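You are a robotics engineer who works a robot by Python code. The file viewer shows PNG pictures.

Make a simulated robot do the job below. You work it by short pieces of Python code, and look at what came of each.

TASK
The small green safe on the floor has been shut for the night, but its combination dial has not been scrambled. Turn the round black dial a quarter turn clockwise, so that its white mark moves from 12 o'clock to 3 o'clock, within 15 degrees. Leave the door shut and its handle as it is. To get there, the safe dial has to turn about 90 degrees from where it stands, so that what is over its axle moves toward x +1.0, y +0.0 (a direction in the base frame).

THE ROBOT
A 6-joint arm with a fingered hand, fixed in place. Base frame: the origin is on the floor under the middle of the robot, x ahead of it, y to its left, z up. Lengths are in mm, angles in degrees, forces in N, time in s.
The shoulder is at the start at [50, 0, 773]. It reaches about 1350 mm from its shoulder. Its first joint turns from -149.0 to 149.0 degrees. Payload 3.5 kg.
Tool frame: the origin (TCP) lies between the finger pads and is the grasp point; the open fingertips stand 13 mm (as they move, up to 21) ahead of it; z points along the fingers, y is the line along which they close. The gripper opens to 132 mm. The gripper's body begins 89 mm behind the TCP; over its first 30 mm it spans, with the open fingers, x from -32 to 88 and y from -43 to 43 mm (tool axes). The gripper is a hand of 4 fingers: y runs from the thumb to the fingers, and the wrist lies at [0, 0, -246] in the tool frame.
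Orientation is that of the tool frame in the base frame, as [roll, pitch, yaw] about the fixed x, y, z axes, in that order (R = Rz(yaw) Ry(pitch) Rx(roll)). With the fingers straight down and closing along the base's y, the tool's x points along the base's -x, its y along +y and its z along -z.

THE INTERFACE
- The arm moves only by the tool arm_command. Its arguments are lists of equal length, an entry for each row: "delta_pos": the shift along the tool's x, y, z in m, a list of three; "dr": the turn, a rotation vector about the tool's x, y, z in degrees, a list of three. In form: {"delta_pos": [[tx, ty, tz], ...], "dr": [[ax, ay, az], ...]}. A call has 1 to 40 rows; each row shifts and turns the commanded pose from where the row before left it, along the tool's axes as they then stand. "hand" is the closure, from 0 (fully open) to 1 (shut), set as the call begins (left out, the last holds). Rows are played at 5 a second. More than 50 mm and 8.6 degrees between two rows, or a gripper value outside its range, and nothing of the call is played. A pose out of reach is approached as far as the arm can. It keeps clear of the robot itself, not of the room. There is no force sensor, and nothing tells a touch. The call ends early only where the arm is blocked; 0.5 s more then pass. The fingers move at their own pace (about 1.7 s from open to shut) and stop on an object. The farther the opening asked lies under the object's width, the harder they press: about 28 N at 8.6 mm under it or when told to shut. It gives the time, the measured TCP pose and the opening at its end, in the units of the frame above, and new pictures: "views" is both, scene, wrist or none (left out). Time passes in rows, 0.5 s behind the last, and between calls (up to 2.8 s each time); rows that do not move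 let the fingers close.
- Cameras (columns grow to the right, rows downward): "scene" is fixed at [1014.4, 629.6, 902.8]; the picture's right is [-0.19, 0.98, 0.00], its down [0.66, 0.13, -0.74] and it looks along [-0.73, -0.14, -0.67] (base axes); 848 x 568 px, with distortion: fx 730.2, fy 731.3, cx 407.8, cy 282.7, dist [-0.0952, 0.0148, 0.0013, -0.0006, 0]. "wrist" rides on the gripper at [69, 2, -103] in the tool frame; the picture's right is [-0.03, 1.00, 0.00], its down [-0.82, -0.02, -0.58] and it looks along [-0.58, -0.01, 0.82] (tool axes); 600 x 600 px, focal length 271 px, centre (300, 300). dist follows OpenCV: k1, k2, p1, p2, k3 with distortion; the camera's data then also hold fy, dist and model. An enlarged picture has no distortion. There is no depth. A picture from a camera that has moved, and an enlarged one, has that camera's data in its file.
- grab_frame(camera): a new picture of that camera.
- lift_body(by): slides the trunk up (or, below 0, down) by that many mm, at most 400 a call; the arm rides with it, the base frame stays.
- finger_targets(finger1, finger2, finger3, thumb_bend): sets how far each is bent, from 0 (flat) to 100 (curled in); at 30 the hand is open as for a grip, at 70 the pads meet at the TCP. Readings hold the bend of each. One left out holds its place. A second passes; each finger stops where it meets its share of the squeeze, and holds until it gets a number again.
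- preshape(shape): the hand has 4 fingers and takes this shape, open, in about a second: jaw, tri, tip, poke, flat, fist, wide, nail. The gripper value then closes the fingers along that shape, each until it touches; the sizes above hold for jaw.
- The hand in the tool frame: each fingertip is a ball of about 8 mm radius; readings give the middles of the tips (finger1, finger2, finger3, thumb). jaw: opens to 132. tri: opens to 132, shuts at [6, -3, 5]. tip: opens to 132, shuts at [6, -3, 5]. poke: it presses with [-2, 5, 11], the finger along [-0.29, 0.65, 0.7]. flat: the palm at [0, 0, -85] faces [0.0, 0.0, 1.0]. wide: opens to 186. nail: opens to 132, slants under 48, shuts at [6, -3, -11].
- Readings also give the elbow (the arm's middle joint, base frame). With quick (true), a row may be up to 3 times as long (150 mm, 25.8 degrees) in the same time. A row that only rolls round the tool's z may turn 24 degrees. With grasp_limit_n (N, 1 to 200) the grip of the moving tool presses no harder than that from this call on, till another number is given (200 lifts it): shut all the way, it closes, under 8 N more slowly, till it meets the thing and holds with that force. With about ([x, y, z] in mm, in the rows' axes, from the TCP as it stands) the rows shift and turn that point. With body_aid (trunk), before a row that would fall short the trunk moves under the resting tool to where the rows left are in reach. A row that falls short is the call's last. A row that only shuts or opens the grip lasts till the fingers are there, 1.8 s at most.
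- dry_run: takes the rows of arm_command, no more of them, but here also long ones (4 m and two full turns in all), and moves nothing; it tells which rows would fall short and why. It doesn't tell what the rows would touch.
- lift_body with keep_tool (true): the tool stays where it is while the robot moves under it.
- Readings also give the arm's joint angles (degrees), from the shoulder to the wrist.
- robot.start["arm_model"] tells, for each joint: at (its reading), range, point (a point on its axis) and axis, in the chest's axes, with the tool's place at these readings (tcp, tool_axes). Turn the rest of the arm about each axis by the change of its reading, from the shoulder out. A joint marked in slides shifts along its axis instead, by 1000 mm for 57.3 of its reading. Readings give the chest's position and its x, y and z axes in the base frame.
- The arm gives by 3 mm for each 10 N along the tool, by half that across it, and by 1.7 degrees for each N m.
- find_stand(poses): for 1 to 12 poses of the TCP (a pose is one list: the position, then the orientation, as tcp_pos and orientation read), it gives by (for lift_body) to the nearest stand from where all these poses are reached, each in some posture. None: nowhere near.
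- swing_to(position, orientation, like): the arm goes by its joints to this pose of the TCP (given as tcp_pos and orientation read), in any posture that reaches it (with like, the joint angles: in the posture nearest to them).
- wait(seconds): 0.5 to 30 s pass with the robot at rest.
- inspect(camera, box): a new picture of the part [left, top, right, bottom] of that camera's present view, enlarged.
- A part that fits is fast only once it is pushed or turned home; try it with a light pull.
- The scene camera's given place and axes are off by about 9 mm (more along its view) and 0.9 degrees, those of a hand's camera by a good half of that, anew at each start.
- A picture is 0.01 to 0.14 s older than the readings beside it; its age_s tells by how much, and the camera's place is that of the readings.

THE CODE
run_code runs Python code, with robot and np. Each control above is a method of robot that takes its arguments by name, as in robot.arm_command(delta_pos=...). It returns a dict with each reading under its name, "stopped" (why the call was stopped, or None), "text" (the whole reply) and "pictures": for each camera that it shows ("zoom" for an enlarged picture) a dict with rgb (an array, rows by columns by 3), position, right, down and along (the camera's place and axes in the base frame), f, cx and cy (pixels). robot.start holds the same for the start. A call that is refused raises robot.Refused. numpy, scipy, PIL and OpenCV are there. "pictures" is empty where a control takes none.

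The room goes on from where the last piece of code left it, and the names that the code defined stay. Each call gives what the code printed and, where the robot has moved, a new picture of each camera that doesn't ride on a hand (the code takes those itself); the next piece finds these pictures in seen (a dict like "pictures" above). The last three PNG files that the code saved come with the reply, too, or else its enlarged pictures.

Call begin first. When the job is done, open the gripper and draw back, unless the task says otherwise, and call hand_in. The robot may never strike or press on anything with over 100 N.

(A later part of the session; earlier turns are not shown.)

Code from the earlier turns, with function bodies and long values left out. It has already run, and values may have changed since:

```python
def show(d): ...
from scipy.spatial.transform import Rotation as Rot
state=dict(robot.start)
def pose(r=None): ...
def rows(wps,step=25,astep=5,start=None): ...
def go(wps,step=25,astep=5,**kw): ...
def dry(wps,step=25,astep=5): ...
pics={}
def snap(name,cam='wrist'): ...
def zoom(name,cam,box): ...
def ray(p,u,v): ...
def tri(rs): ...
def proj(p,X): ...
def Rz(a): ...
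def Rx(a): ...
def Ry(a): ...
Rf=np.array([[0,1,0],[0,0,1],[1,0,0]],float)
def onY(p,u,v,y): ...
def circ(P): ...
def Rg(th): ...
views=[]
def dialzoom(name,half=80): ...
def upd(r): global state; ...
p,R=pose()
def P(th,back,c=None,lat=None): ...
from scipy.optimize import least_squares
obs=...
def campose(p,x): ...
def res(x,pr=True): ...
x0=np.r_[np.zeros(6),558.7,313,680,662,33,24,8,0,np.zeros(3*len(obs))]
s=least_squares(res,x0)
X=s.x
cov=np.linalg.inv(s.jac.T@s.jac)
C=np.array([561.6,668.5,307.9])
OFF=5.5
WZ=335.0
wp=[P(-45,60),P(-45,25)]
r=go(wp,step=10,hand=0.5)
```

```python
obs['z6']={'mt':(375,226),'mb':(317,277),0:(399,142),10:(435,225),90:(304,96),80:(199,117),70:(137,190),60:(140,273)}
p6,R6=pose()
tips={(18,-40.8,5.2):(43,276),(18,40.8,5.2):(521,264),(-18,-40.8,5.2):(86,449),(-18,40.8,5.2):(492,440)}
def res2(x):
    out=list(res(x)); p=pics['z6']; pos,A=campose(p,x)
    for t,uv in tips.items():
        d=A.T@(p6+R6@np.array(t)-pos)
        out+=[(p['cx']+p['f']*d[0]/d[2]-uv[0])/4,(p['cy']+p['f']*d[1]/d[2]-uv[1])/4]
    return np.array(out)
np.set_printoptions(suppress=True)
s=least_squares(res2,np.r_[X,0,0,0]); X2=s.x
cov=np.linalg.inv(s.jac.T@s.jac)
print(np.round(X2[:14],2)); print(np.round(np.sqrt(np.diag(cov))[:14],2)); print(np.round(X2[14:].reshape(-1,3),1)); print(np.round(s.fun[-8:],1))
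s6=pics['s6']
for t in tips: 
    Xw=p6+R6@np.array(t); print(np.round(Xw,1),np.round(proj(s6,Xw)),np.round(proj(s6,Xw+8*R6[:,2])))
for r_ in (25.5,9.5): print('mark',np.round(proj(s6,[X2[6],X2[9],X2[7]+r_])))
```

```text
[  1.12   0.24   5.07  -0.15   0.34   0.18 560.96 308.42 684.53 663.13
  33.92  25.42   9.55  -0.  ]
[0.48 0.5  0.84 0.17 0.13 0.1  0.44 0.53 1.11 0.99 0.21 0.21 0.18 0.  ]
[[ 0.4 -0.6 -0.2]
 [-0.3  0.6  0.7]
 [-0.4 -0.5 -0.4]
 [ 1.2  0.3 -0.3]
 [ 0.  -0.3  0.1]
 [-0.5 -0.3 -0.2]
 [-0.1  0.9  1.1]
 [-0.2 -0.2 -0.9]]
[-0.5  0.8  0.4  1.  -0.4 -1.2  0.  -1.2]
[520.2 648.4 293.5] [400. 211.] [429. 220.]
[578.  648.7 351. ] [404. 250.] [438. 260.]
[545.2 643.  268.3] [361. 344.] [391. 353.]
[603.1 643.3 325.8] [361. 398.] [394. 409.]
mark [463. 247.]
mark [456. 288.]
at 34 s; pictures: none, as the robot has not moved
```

```python
C=np.array([561.0,670.5,308.4]); WZ=335.7
# average the pose over a few readings
def avgpose(n=4):
    ps=[];Rs=[]
    for i in range(n):
        r=robot.arm_command(delta_pos=[[0,0,0]],dr=[[0,0,0]]); p,R=pose(r); ps.append(p);Rs.append(R)
    print(np.round(ps,1).tolist())
    return np.mean(ps,0),Rot.from_matrix(Rs).mean().as_matrix()
pa,Ra=avgpose(3)
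dp,dr=rows([P(-45,15),P(-45,0)],step=4,start=(pa,Ra))
r=upd(robot.arm_command(delta_pos=dp,dr=dr)); print(P(-45,0)[0],Rot.from_matrix(P(-45,0)[1]).as_euler('xyz',degrees=True)); print(r['fingertips'])
zoom('s7','scene',[440,350,600,490])
zoom('z7','wrist',[180,160,420,400])
```

```text
[[561.1, 640.7, 310.2], [561.1, 640.7, 310.2], [561.1, 640.7, 310.2]]
t 37.0 pos [559.2, 662.1, 308.3] ori [98.4, -44.5, 168.0] open 65.2 j [-40.9, 0.0, 4.6, 4.6, 81.2, -43.3, -38.9] stopped None
[560.40298211 665.06519188 308.99701789] [ 98.72740548 -44.32483153 167.60889281]
[[17.4, 41.1, 5.3], [-18.4, 40.2, 4.5], [-18.1, -41.2, 4.6], [18.3, -40.8, 4.8]]
at 37 s; pictures: scene, s7.png, z7.png
```

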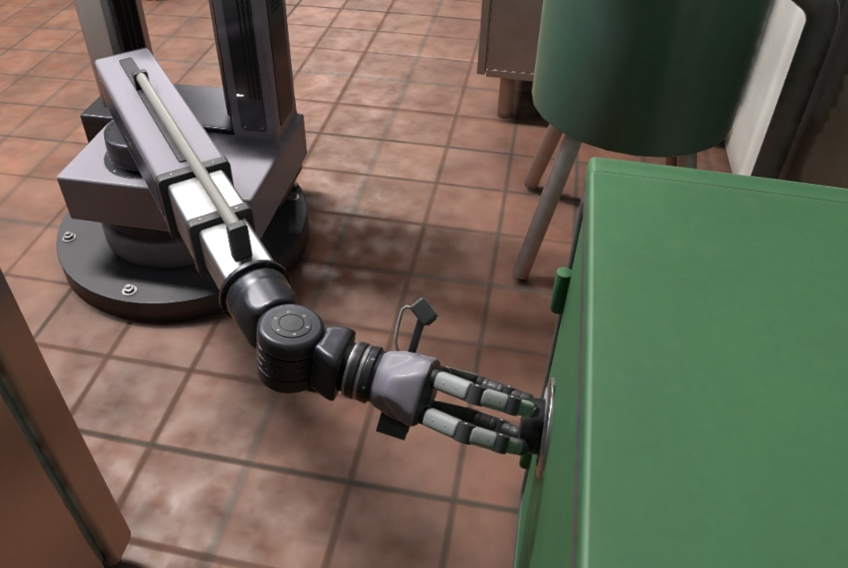

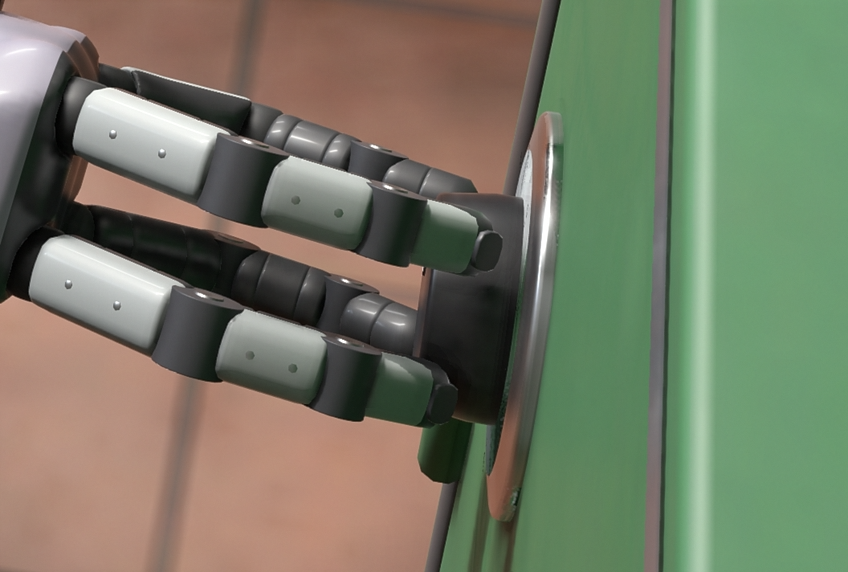

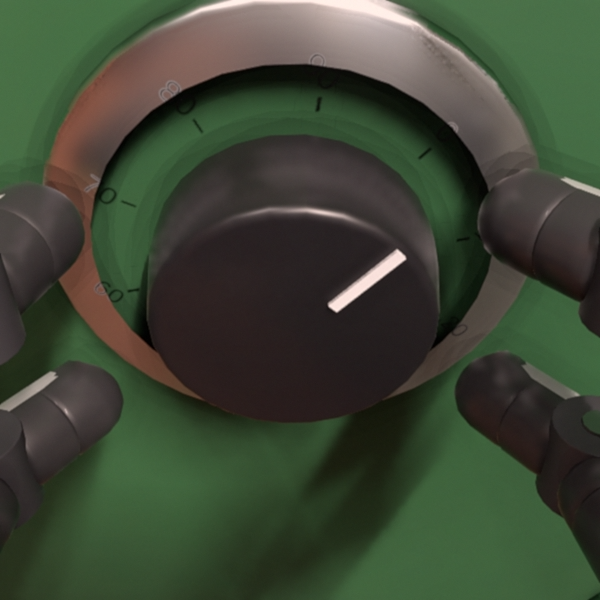

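```python
def dial_in_tool(name,o,st=None):
    p=pics[name]; pos,A=campose(p,X2); pt,Rt=pose(st)
    cx,cz,yt,yf,rt,r1,r2,a0=X2[6:14]
    def f(x):
        out=[]
        for k,uv in o.items():
            if k=='mt': Xw=[cx+r1*np.sin(x[3]),yf,cz+r1*np.cos(x[3])]
            elif k=='mb': Xw=[cx+r2*np.sin(x[3]),yf,cz+r2*np.cos(x[3])]
            else: a=np.radians(k*3.6); Xw=[cx+rt*np.sin(a),yt,cz+rt*np.cos(a)]
            d=A.T@(np.array(Xw)+x[:3]-pos)
            out+=[p['cx']+p['f']*d[0]/d[2]-uv[0],p['cy']+p['f']*d[1]/d[2]-uv[1]]
        return out
    s=least_squares(f,np.zeros(4))
    print('shift',np.round(s.x[:3],1),'mark deg',round(np.degrees(s.x[3]),1),'rms',np.round(np.sqrt(np.mean(s.fun**2)),1))
    return s.x
sh=dial_in_tool('z7',{'mt':(402,254),'mb':(332,308),0:(424,154),10:(463,239),90:(319,104),80:(198,126),70:(128,204),60:(134,290)})
p,R=pose(); ptrue=p-sh[:3]
print('true tcp',ptrue,'target',P(-45,0)[0])
for t in state['fingertips']:
    q=ptrue+R@np.array(t); print(np.round(q,1),round(np.hypot(q[0]-C[0],q[2]-C[2]),1))
```

```text
shift [ 0.2  0.3 -1.8] mark deg 0.2 rms 0.5
true tcp [558.98437449 661.76423001 310.13774179] target [560.40298211 665.06519188 308.99701789]
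[576.5 669.5 350.8] 45.1
[600.8 663.4 325.1] 43.2
[542.9 663.7 267.9] 44.4
[517.8 669.3 293.7] 45.6
at 37 s; pictures: none, as the robot has not moved
```

```python
WZ=(ptrue-246*R[:,2])[2]; print(WZ)
C=np.array([561.0,671.0,308.4])
dp,dr=rows([P(-45,0)],step=2,start=(ptrue,R))
r=upd(robot.arm_command(delta_pos=dp,dr=dr)); print(P(-45,0)[0])
zoom('z8a','wrist',[180,160,420,400])
r=upd(robot.arm_command(delta_pos=[[0,0,0]],dr=[[0,0,0]],hand=1.0,grasp_limit_n=20)); print(r['fingertips'],r['bend'])
zoom('s8','scene',[440,350,600,490])
zoom('z8','wrist',[180,160,420,400])
```

```text
335.76941307730533
t 37.9 pos [561.3, 666.2, 310.0] ori [99.1, -44.2, 167.1] open 65.2 j [-41.3, 0.0, 4.7, 4.7, 80.4, -42.5, -38.3] stopped None
[560.40146413 665.56552582 308.99853587]
t 39.6 pos [561.1, 666.3, 309.8] ori [99.1, -44.2, 167.1] open 37.0 j [-41.3, 0.0, 4.7, 4.7, 80.4, -42.5, -38.3] stopped None
[[17.5, 27.2, 5.0], [-18.3, 26.0, 5.4], [-17.6, -25.1, 4.5], [19.3, -24.9, 5.0]] [59.0, 60.0, 60.0, 59.0]
at 40 s; pictures: scene, z8a.png, s8.png, z8.png
```

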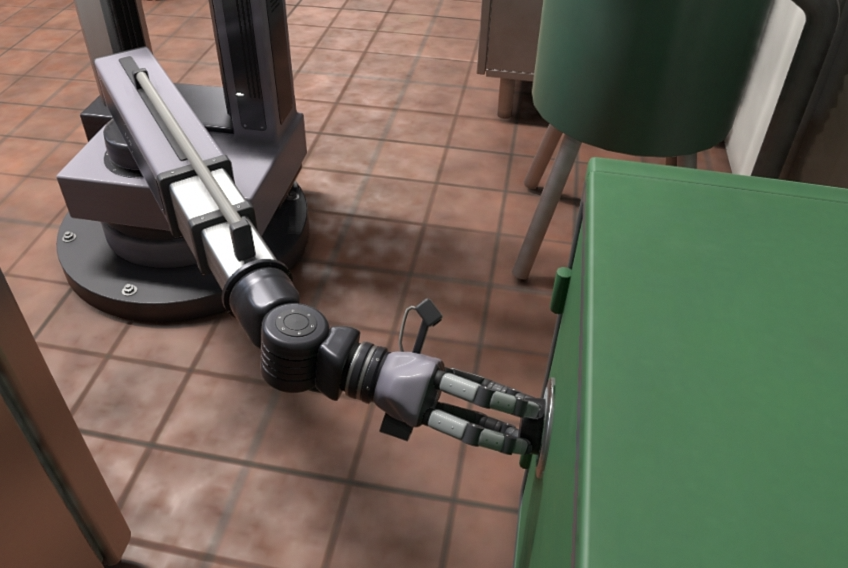

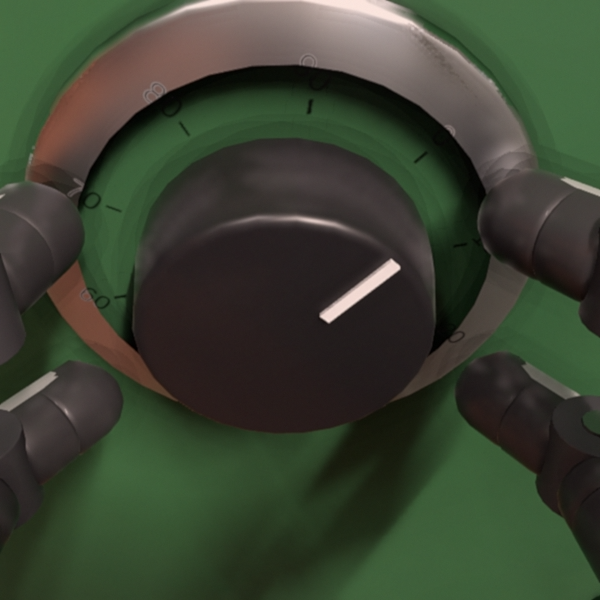

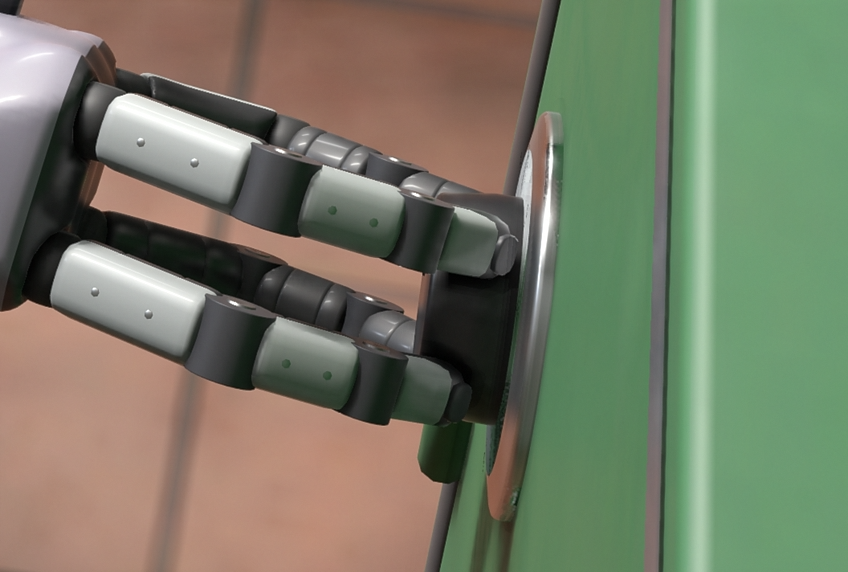

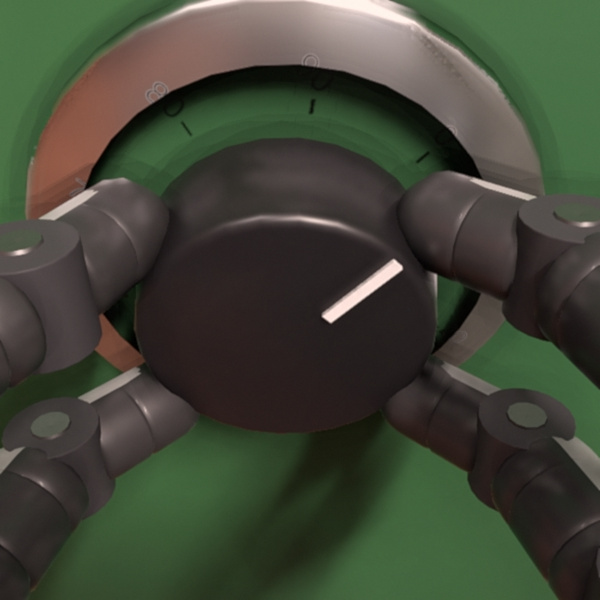

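```python
wp=[P(t,0) for t in np.arange(-42,0.1,3)]
dp,dr=rows(wp,step=10,astep=5,start=P(-45,0))
print(robot.dry_run(delta_pos=dp,dr=dr)['text'])
r=upd(robot.arm_command(delta_pos=dp,dr=dr)); print(P(0,0)[0],r['fingertips'])
zoom('s9','scene',[440,350,600,490])
zoom('z9','wrist',[180,160,420,400])
```

```text
every row is in reach
fingertips at the last pose, as now bent (base frame): [[588.0, 673.0, 324.0], [587.0, 669.0, 288.0], [536.0, 670.0, 288.0], [536.0, 674.0, 325.0]]
t 43.1 pos [561.7, 666.8, 307.5] ori [177.7, -83.7, 91.8] open 35.9 j [-39.7, 0.0, 5.2, 5.2, 81.7, -50.1, 5.1] stopped None
[561.         665.53266474 308.99853587] [[17.5, 27.2, 5.0], [-18.5, 24.7, 4.3], [-18.3, -24.3, 4.3], [19.7, -24.0, 5.3]]
at 43 s; pictures: scene, s9.png, z9.png
```

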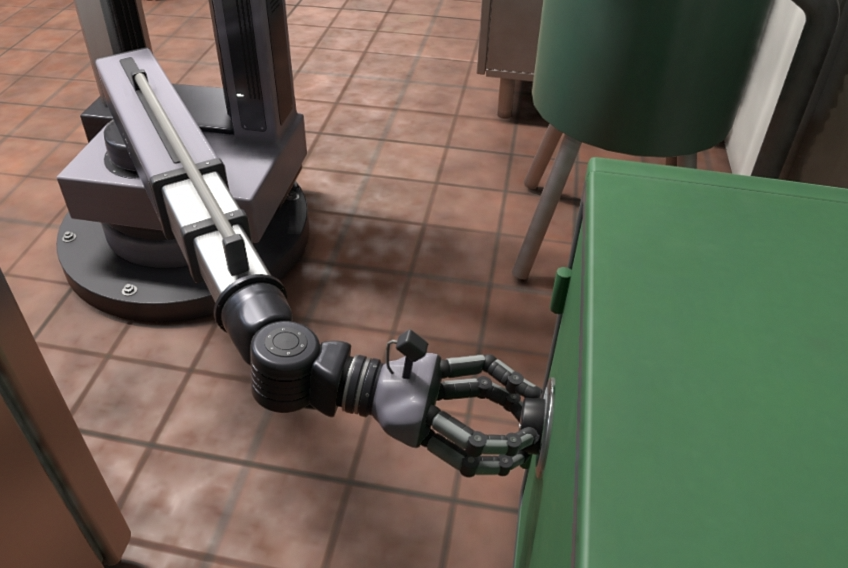

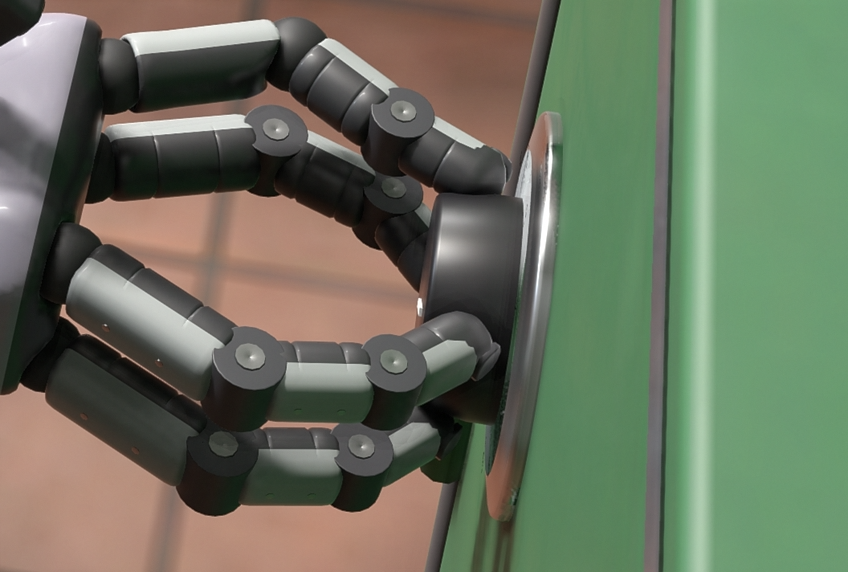

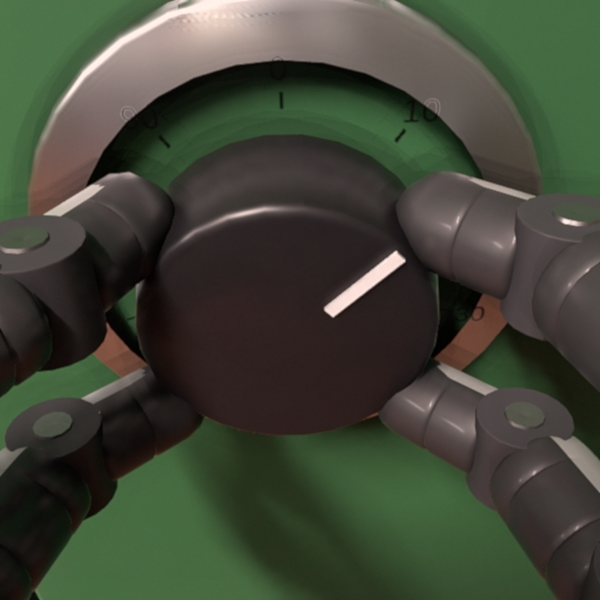

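```python
dial_in_tool('z9',{'mt':(401,255),'mb':(328,313),0:(281,100),10:(400,135),90:(164,141)})
wp=[P(t,0) for t in np.arange(3,45.1,3)]
dp,dr=rows(wp,step=10,astep=5,start=P(0,0))
print(robot.dry_run(delta_pos=dp,dr=dr)['text'])
r=upd(robot.arm_command(delta_pos=dp,dr=dr)); print(P(45,0)[0],r['fingertips'])
zoom('s10','scene',[440,350,600,490])
zoom('z10','wrist',[180,160,420,400])
```

```text
shift [-0.1 -1.1 -1. ] mark deg 45.6 rms 0.3
every row is in reach
fingertips at the last pose, as now bent (base frame): [[592.0, 674.0, 300.0], [566.0, 668.0, 276.0], [531.0, 668.0, 310.0], [557.0, 675.0, 337.0]]
t 46.6 pos [561.2, 667.0, 310.1] ori [-99.1, -44.6, 12.3] open 35.6 j [-38.2, 0.0, 5.8, 5.8, 82.4, -57.9, 49.1] stopped None
[561.59853587 665.56552582 308.99853587] [[18.4, 26.2, 4.8], [-18.5, 25.5, 5.5], [-18.0, -23.9, 4.7], [19.4, -23.4, 3.7]]
at 47 s; pictures: scene, s10.png, z10.png
```

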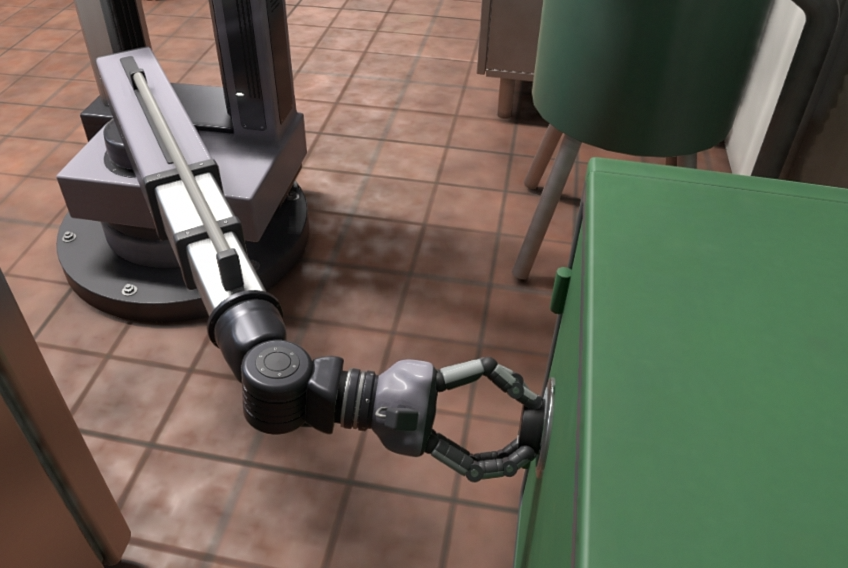

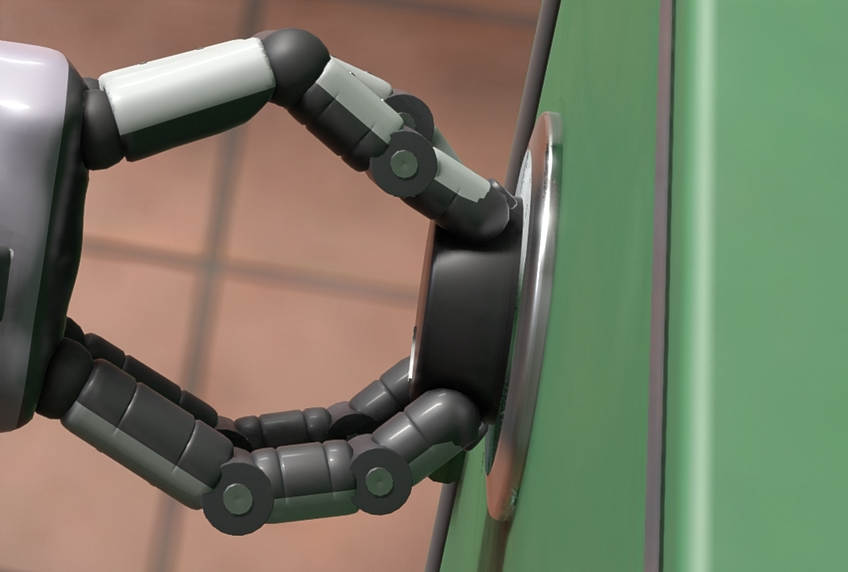

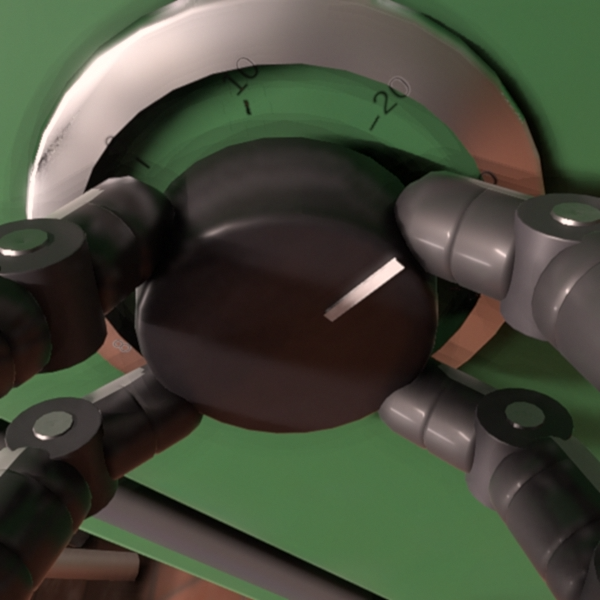

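```python
dial_in_tool('z10',{'mt':(401,262),'mb':(328,317),0:(143,162),10:(248,107),20:(375,123)})
r=upd(robot.arm_command(delta_pos=[[0,0,0]],dr=[[0,0,0]],hand=0.45)); print(r['fingertips'])
assert r['opening']>60
wp=[P(45,20),P(45,80)]
dp,dr=rows(wp,step=8,start=P(45,0))
r=upd(robot.arm_command(delta_pos=dp,dr=dr))
wp=[P(t,80) for t in range(40,-1,-5)]
dp,dr=rows(wp,astep=6,start=P(45,80))
r=upd(robot.arm_command(delta_pos=dp,dr=dr,hand=0.0))
snap('w11'); dialzoom('z11',90)
```

```text
shift [-0.1 -0.2  0.4] mark deg 90.9 rms 0.4
t 47.9 pos [562.1, 665.2, 307.6] ori [-99.3, -44.6, 12.5] open 72.1 j [-38.2, 0.0, 5.8, 5.8, 82.1, -57.9, 49.3] stopped None
[[18.5, 44.0, 5.3], [-17.3, 43.6, 5.3], [-17.9, -44.6, 4.9], [17.5, -45.1, 5.5]]
t 50.6 pos [559.7, 587.3, 306.5] ori [-98.8, -44.6, 12.2] open 72.2 j [-32.6, 0.0, 4.5, 4.5, 83.0, -63.4, 48.2] stopped None
t 53.2 pos [559.0, 585.9, 308.2] ori [176.6, -83.3, 92.9] open 131.5 j [-34.0, 0.0, 3.7, 3.8, 82.0, -55.7, 4.1] stopped None
at 53 s; pictures: scene, w11.png, z11.png
```

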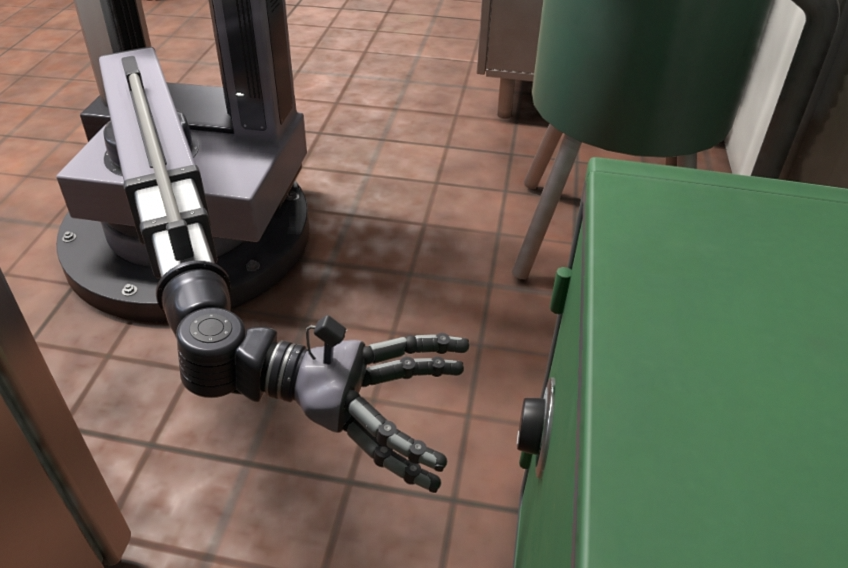

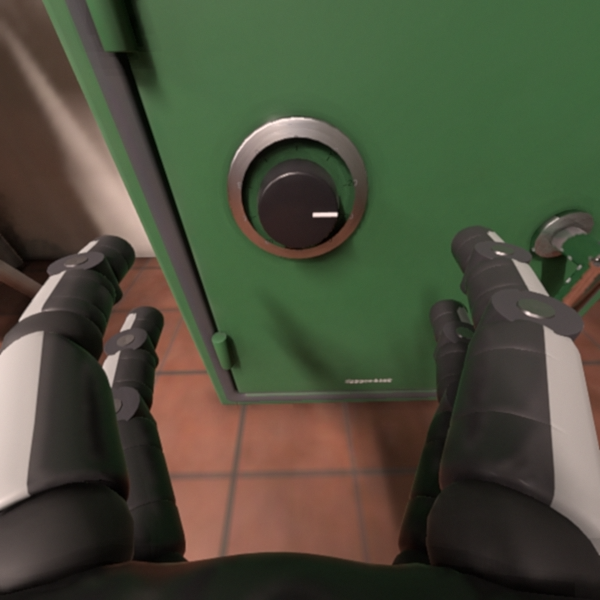

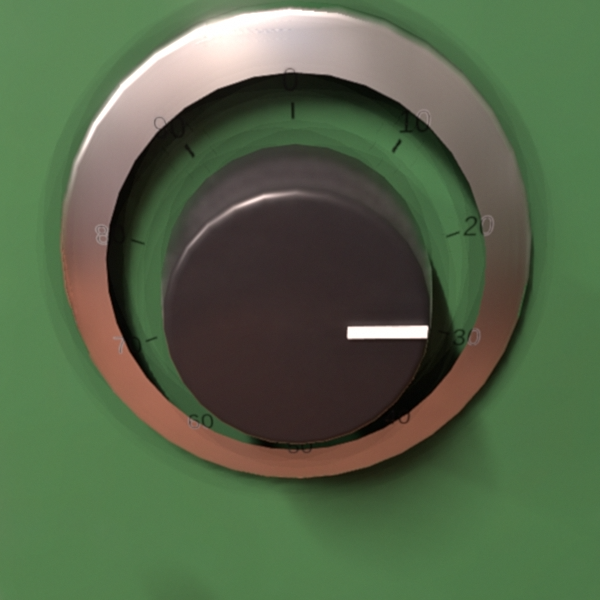

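```python
dial_in_tool('z11',{'mt':(428,331.5),'mb':(347,332.5),0:(292.5,110),10:(396.5,146),20:(453,234),90:(189,151),80:(138,241),70:(152,339)})
upd(robot.lift_body(by=130))
p,R=pose(); go([(p+np.array([-40,-20,0]),R)])
upd(robot.wait(seconds=2))
snap('w12')
```

```text
shift [-0.6 -0.3 -1.2] mark deg 91.1 rms 0.5
t 55.2 pos [558.6, 586.7, 437.0] ori [176.7, -83.7, 92.8] open 131.5 j [-34.0, 0.0, 3.8, 3.8, 82.3, -55.8, 4.0] stopped None
t 56.0 pos [519.1, 565.2, 437.1] ori [176.3, -83.6, 92.9] open 131.5 j [-34.5, 0.0, 2.5, 2.5, 82.3, -55.1, 4.0] stopped None
t 58.0 pos [519.2, 565.7, 437.1] ori [176.6, -83.6, 92.9] open 131.5 j [-34.5, 0.0, 2.5, 2.5, 82.3, -55.2, 4.0] stopped None
at 58 s; pictures: scene, w12.png
```

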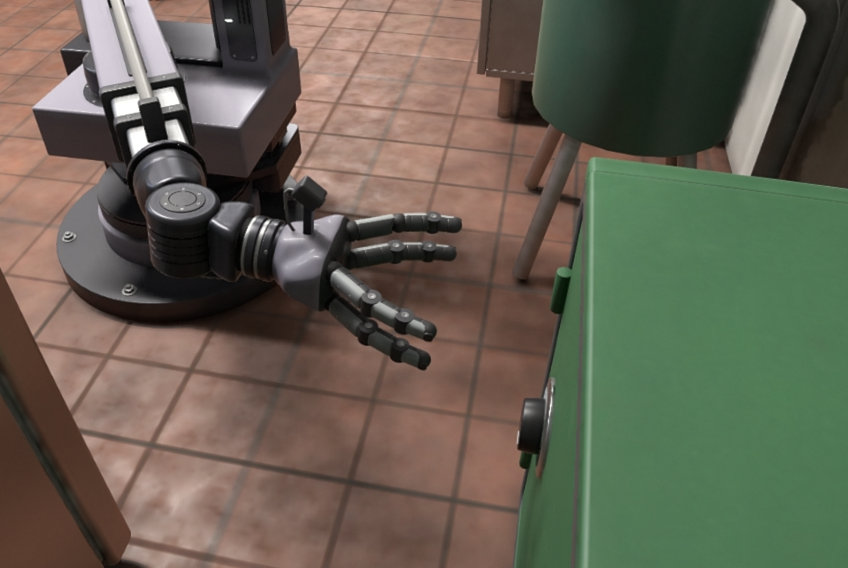

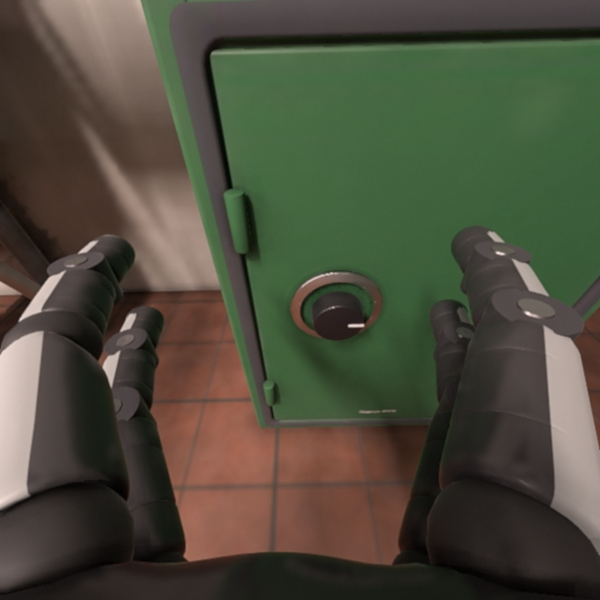

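Request:
hand_in()

```text
Handed in.
```

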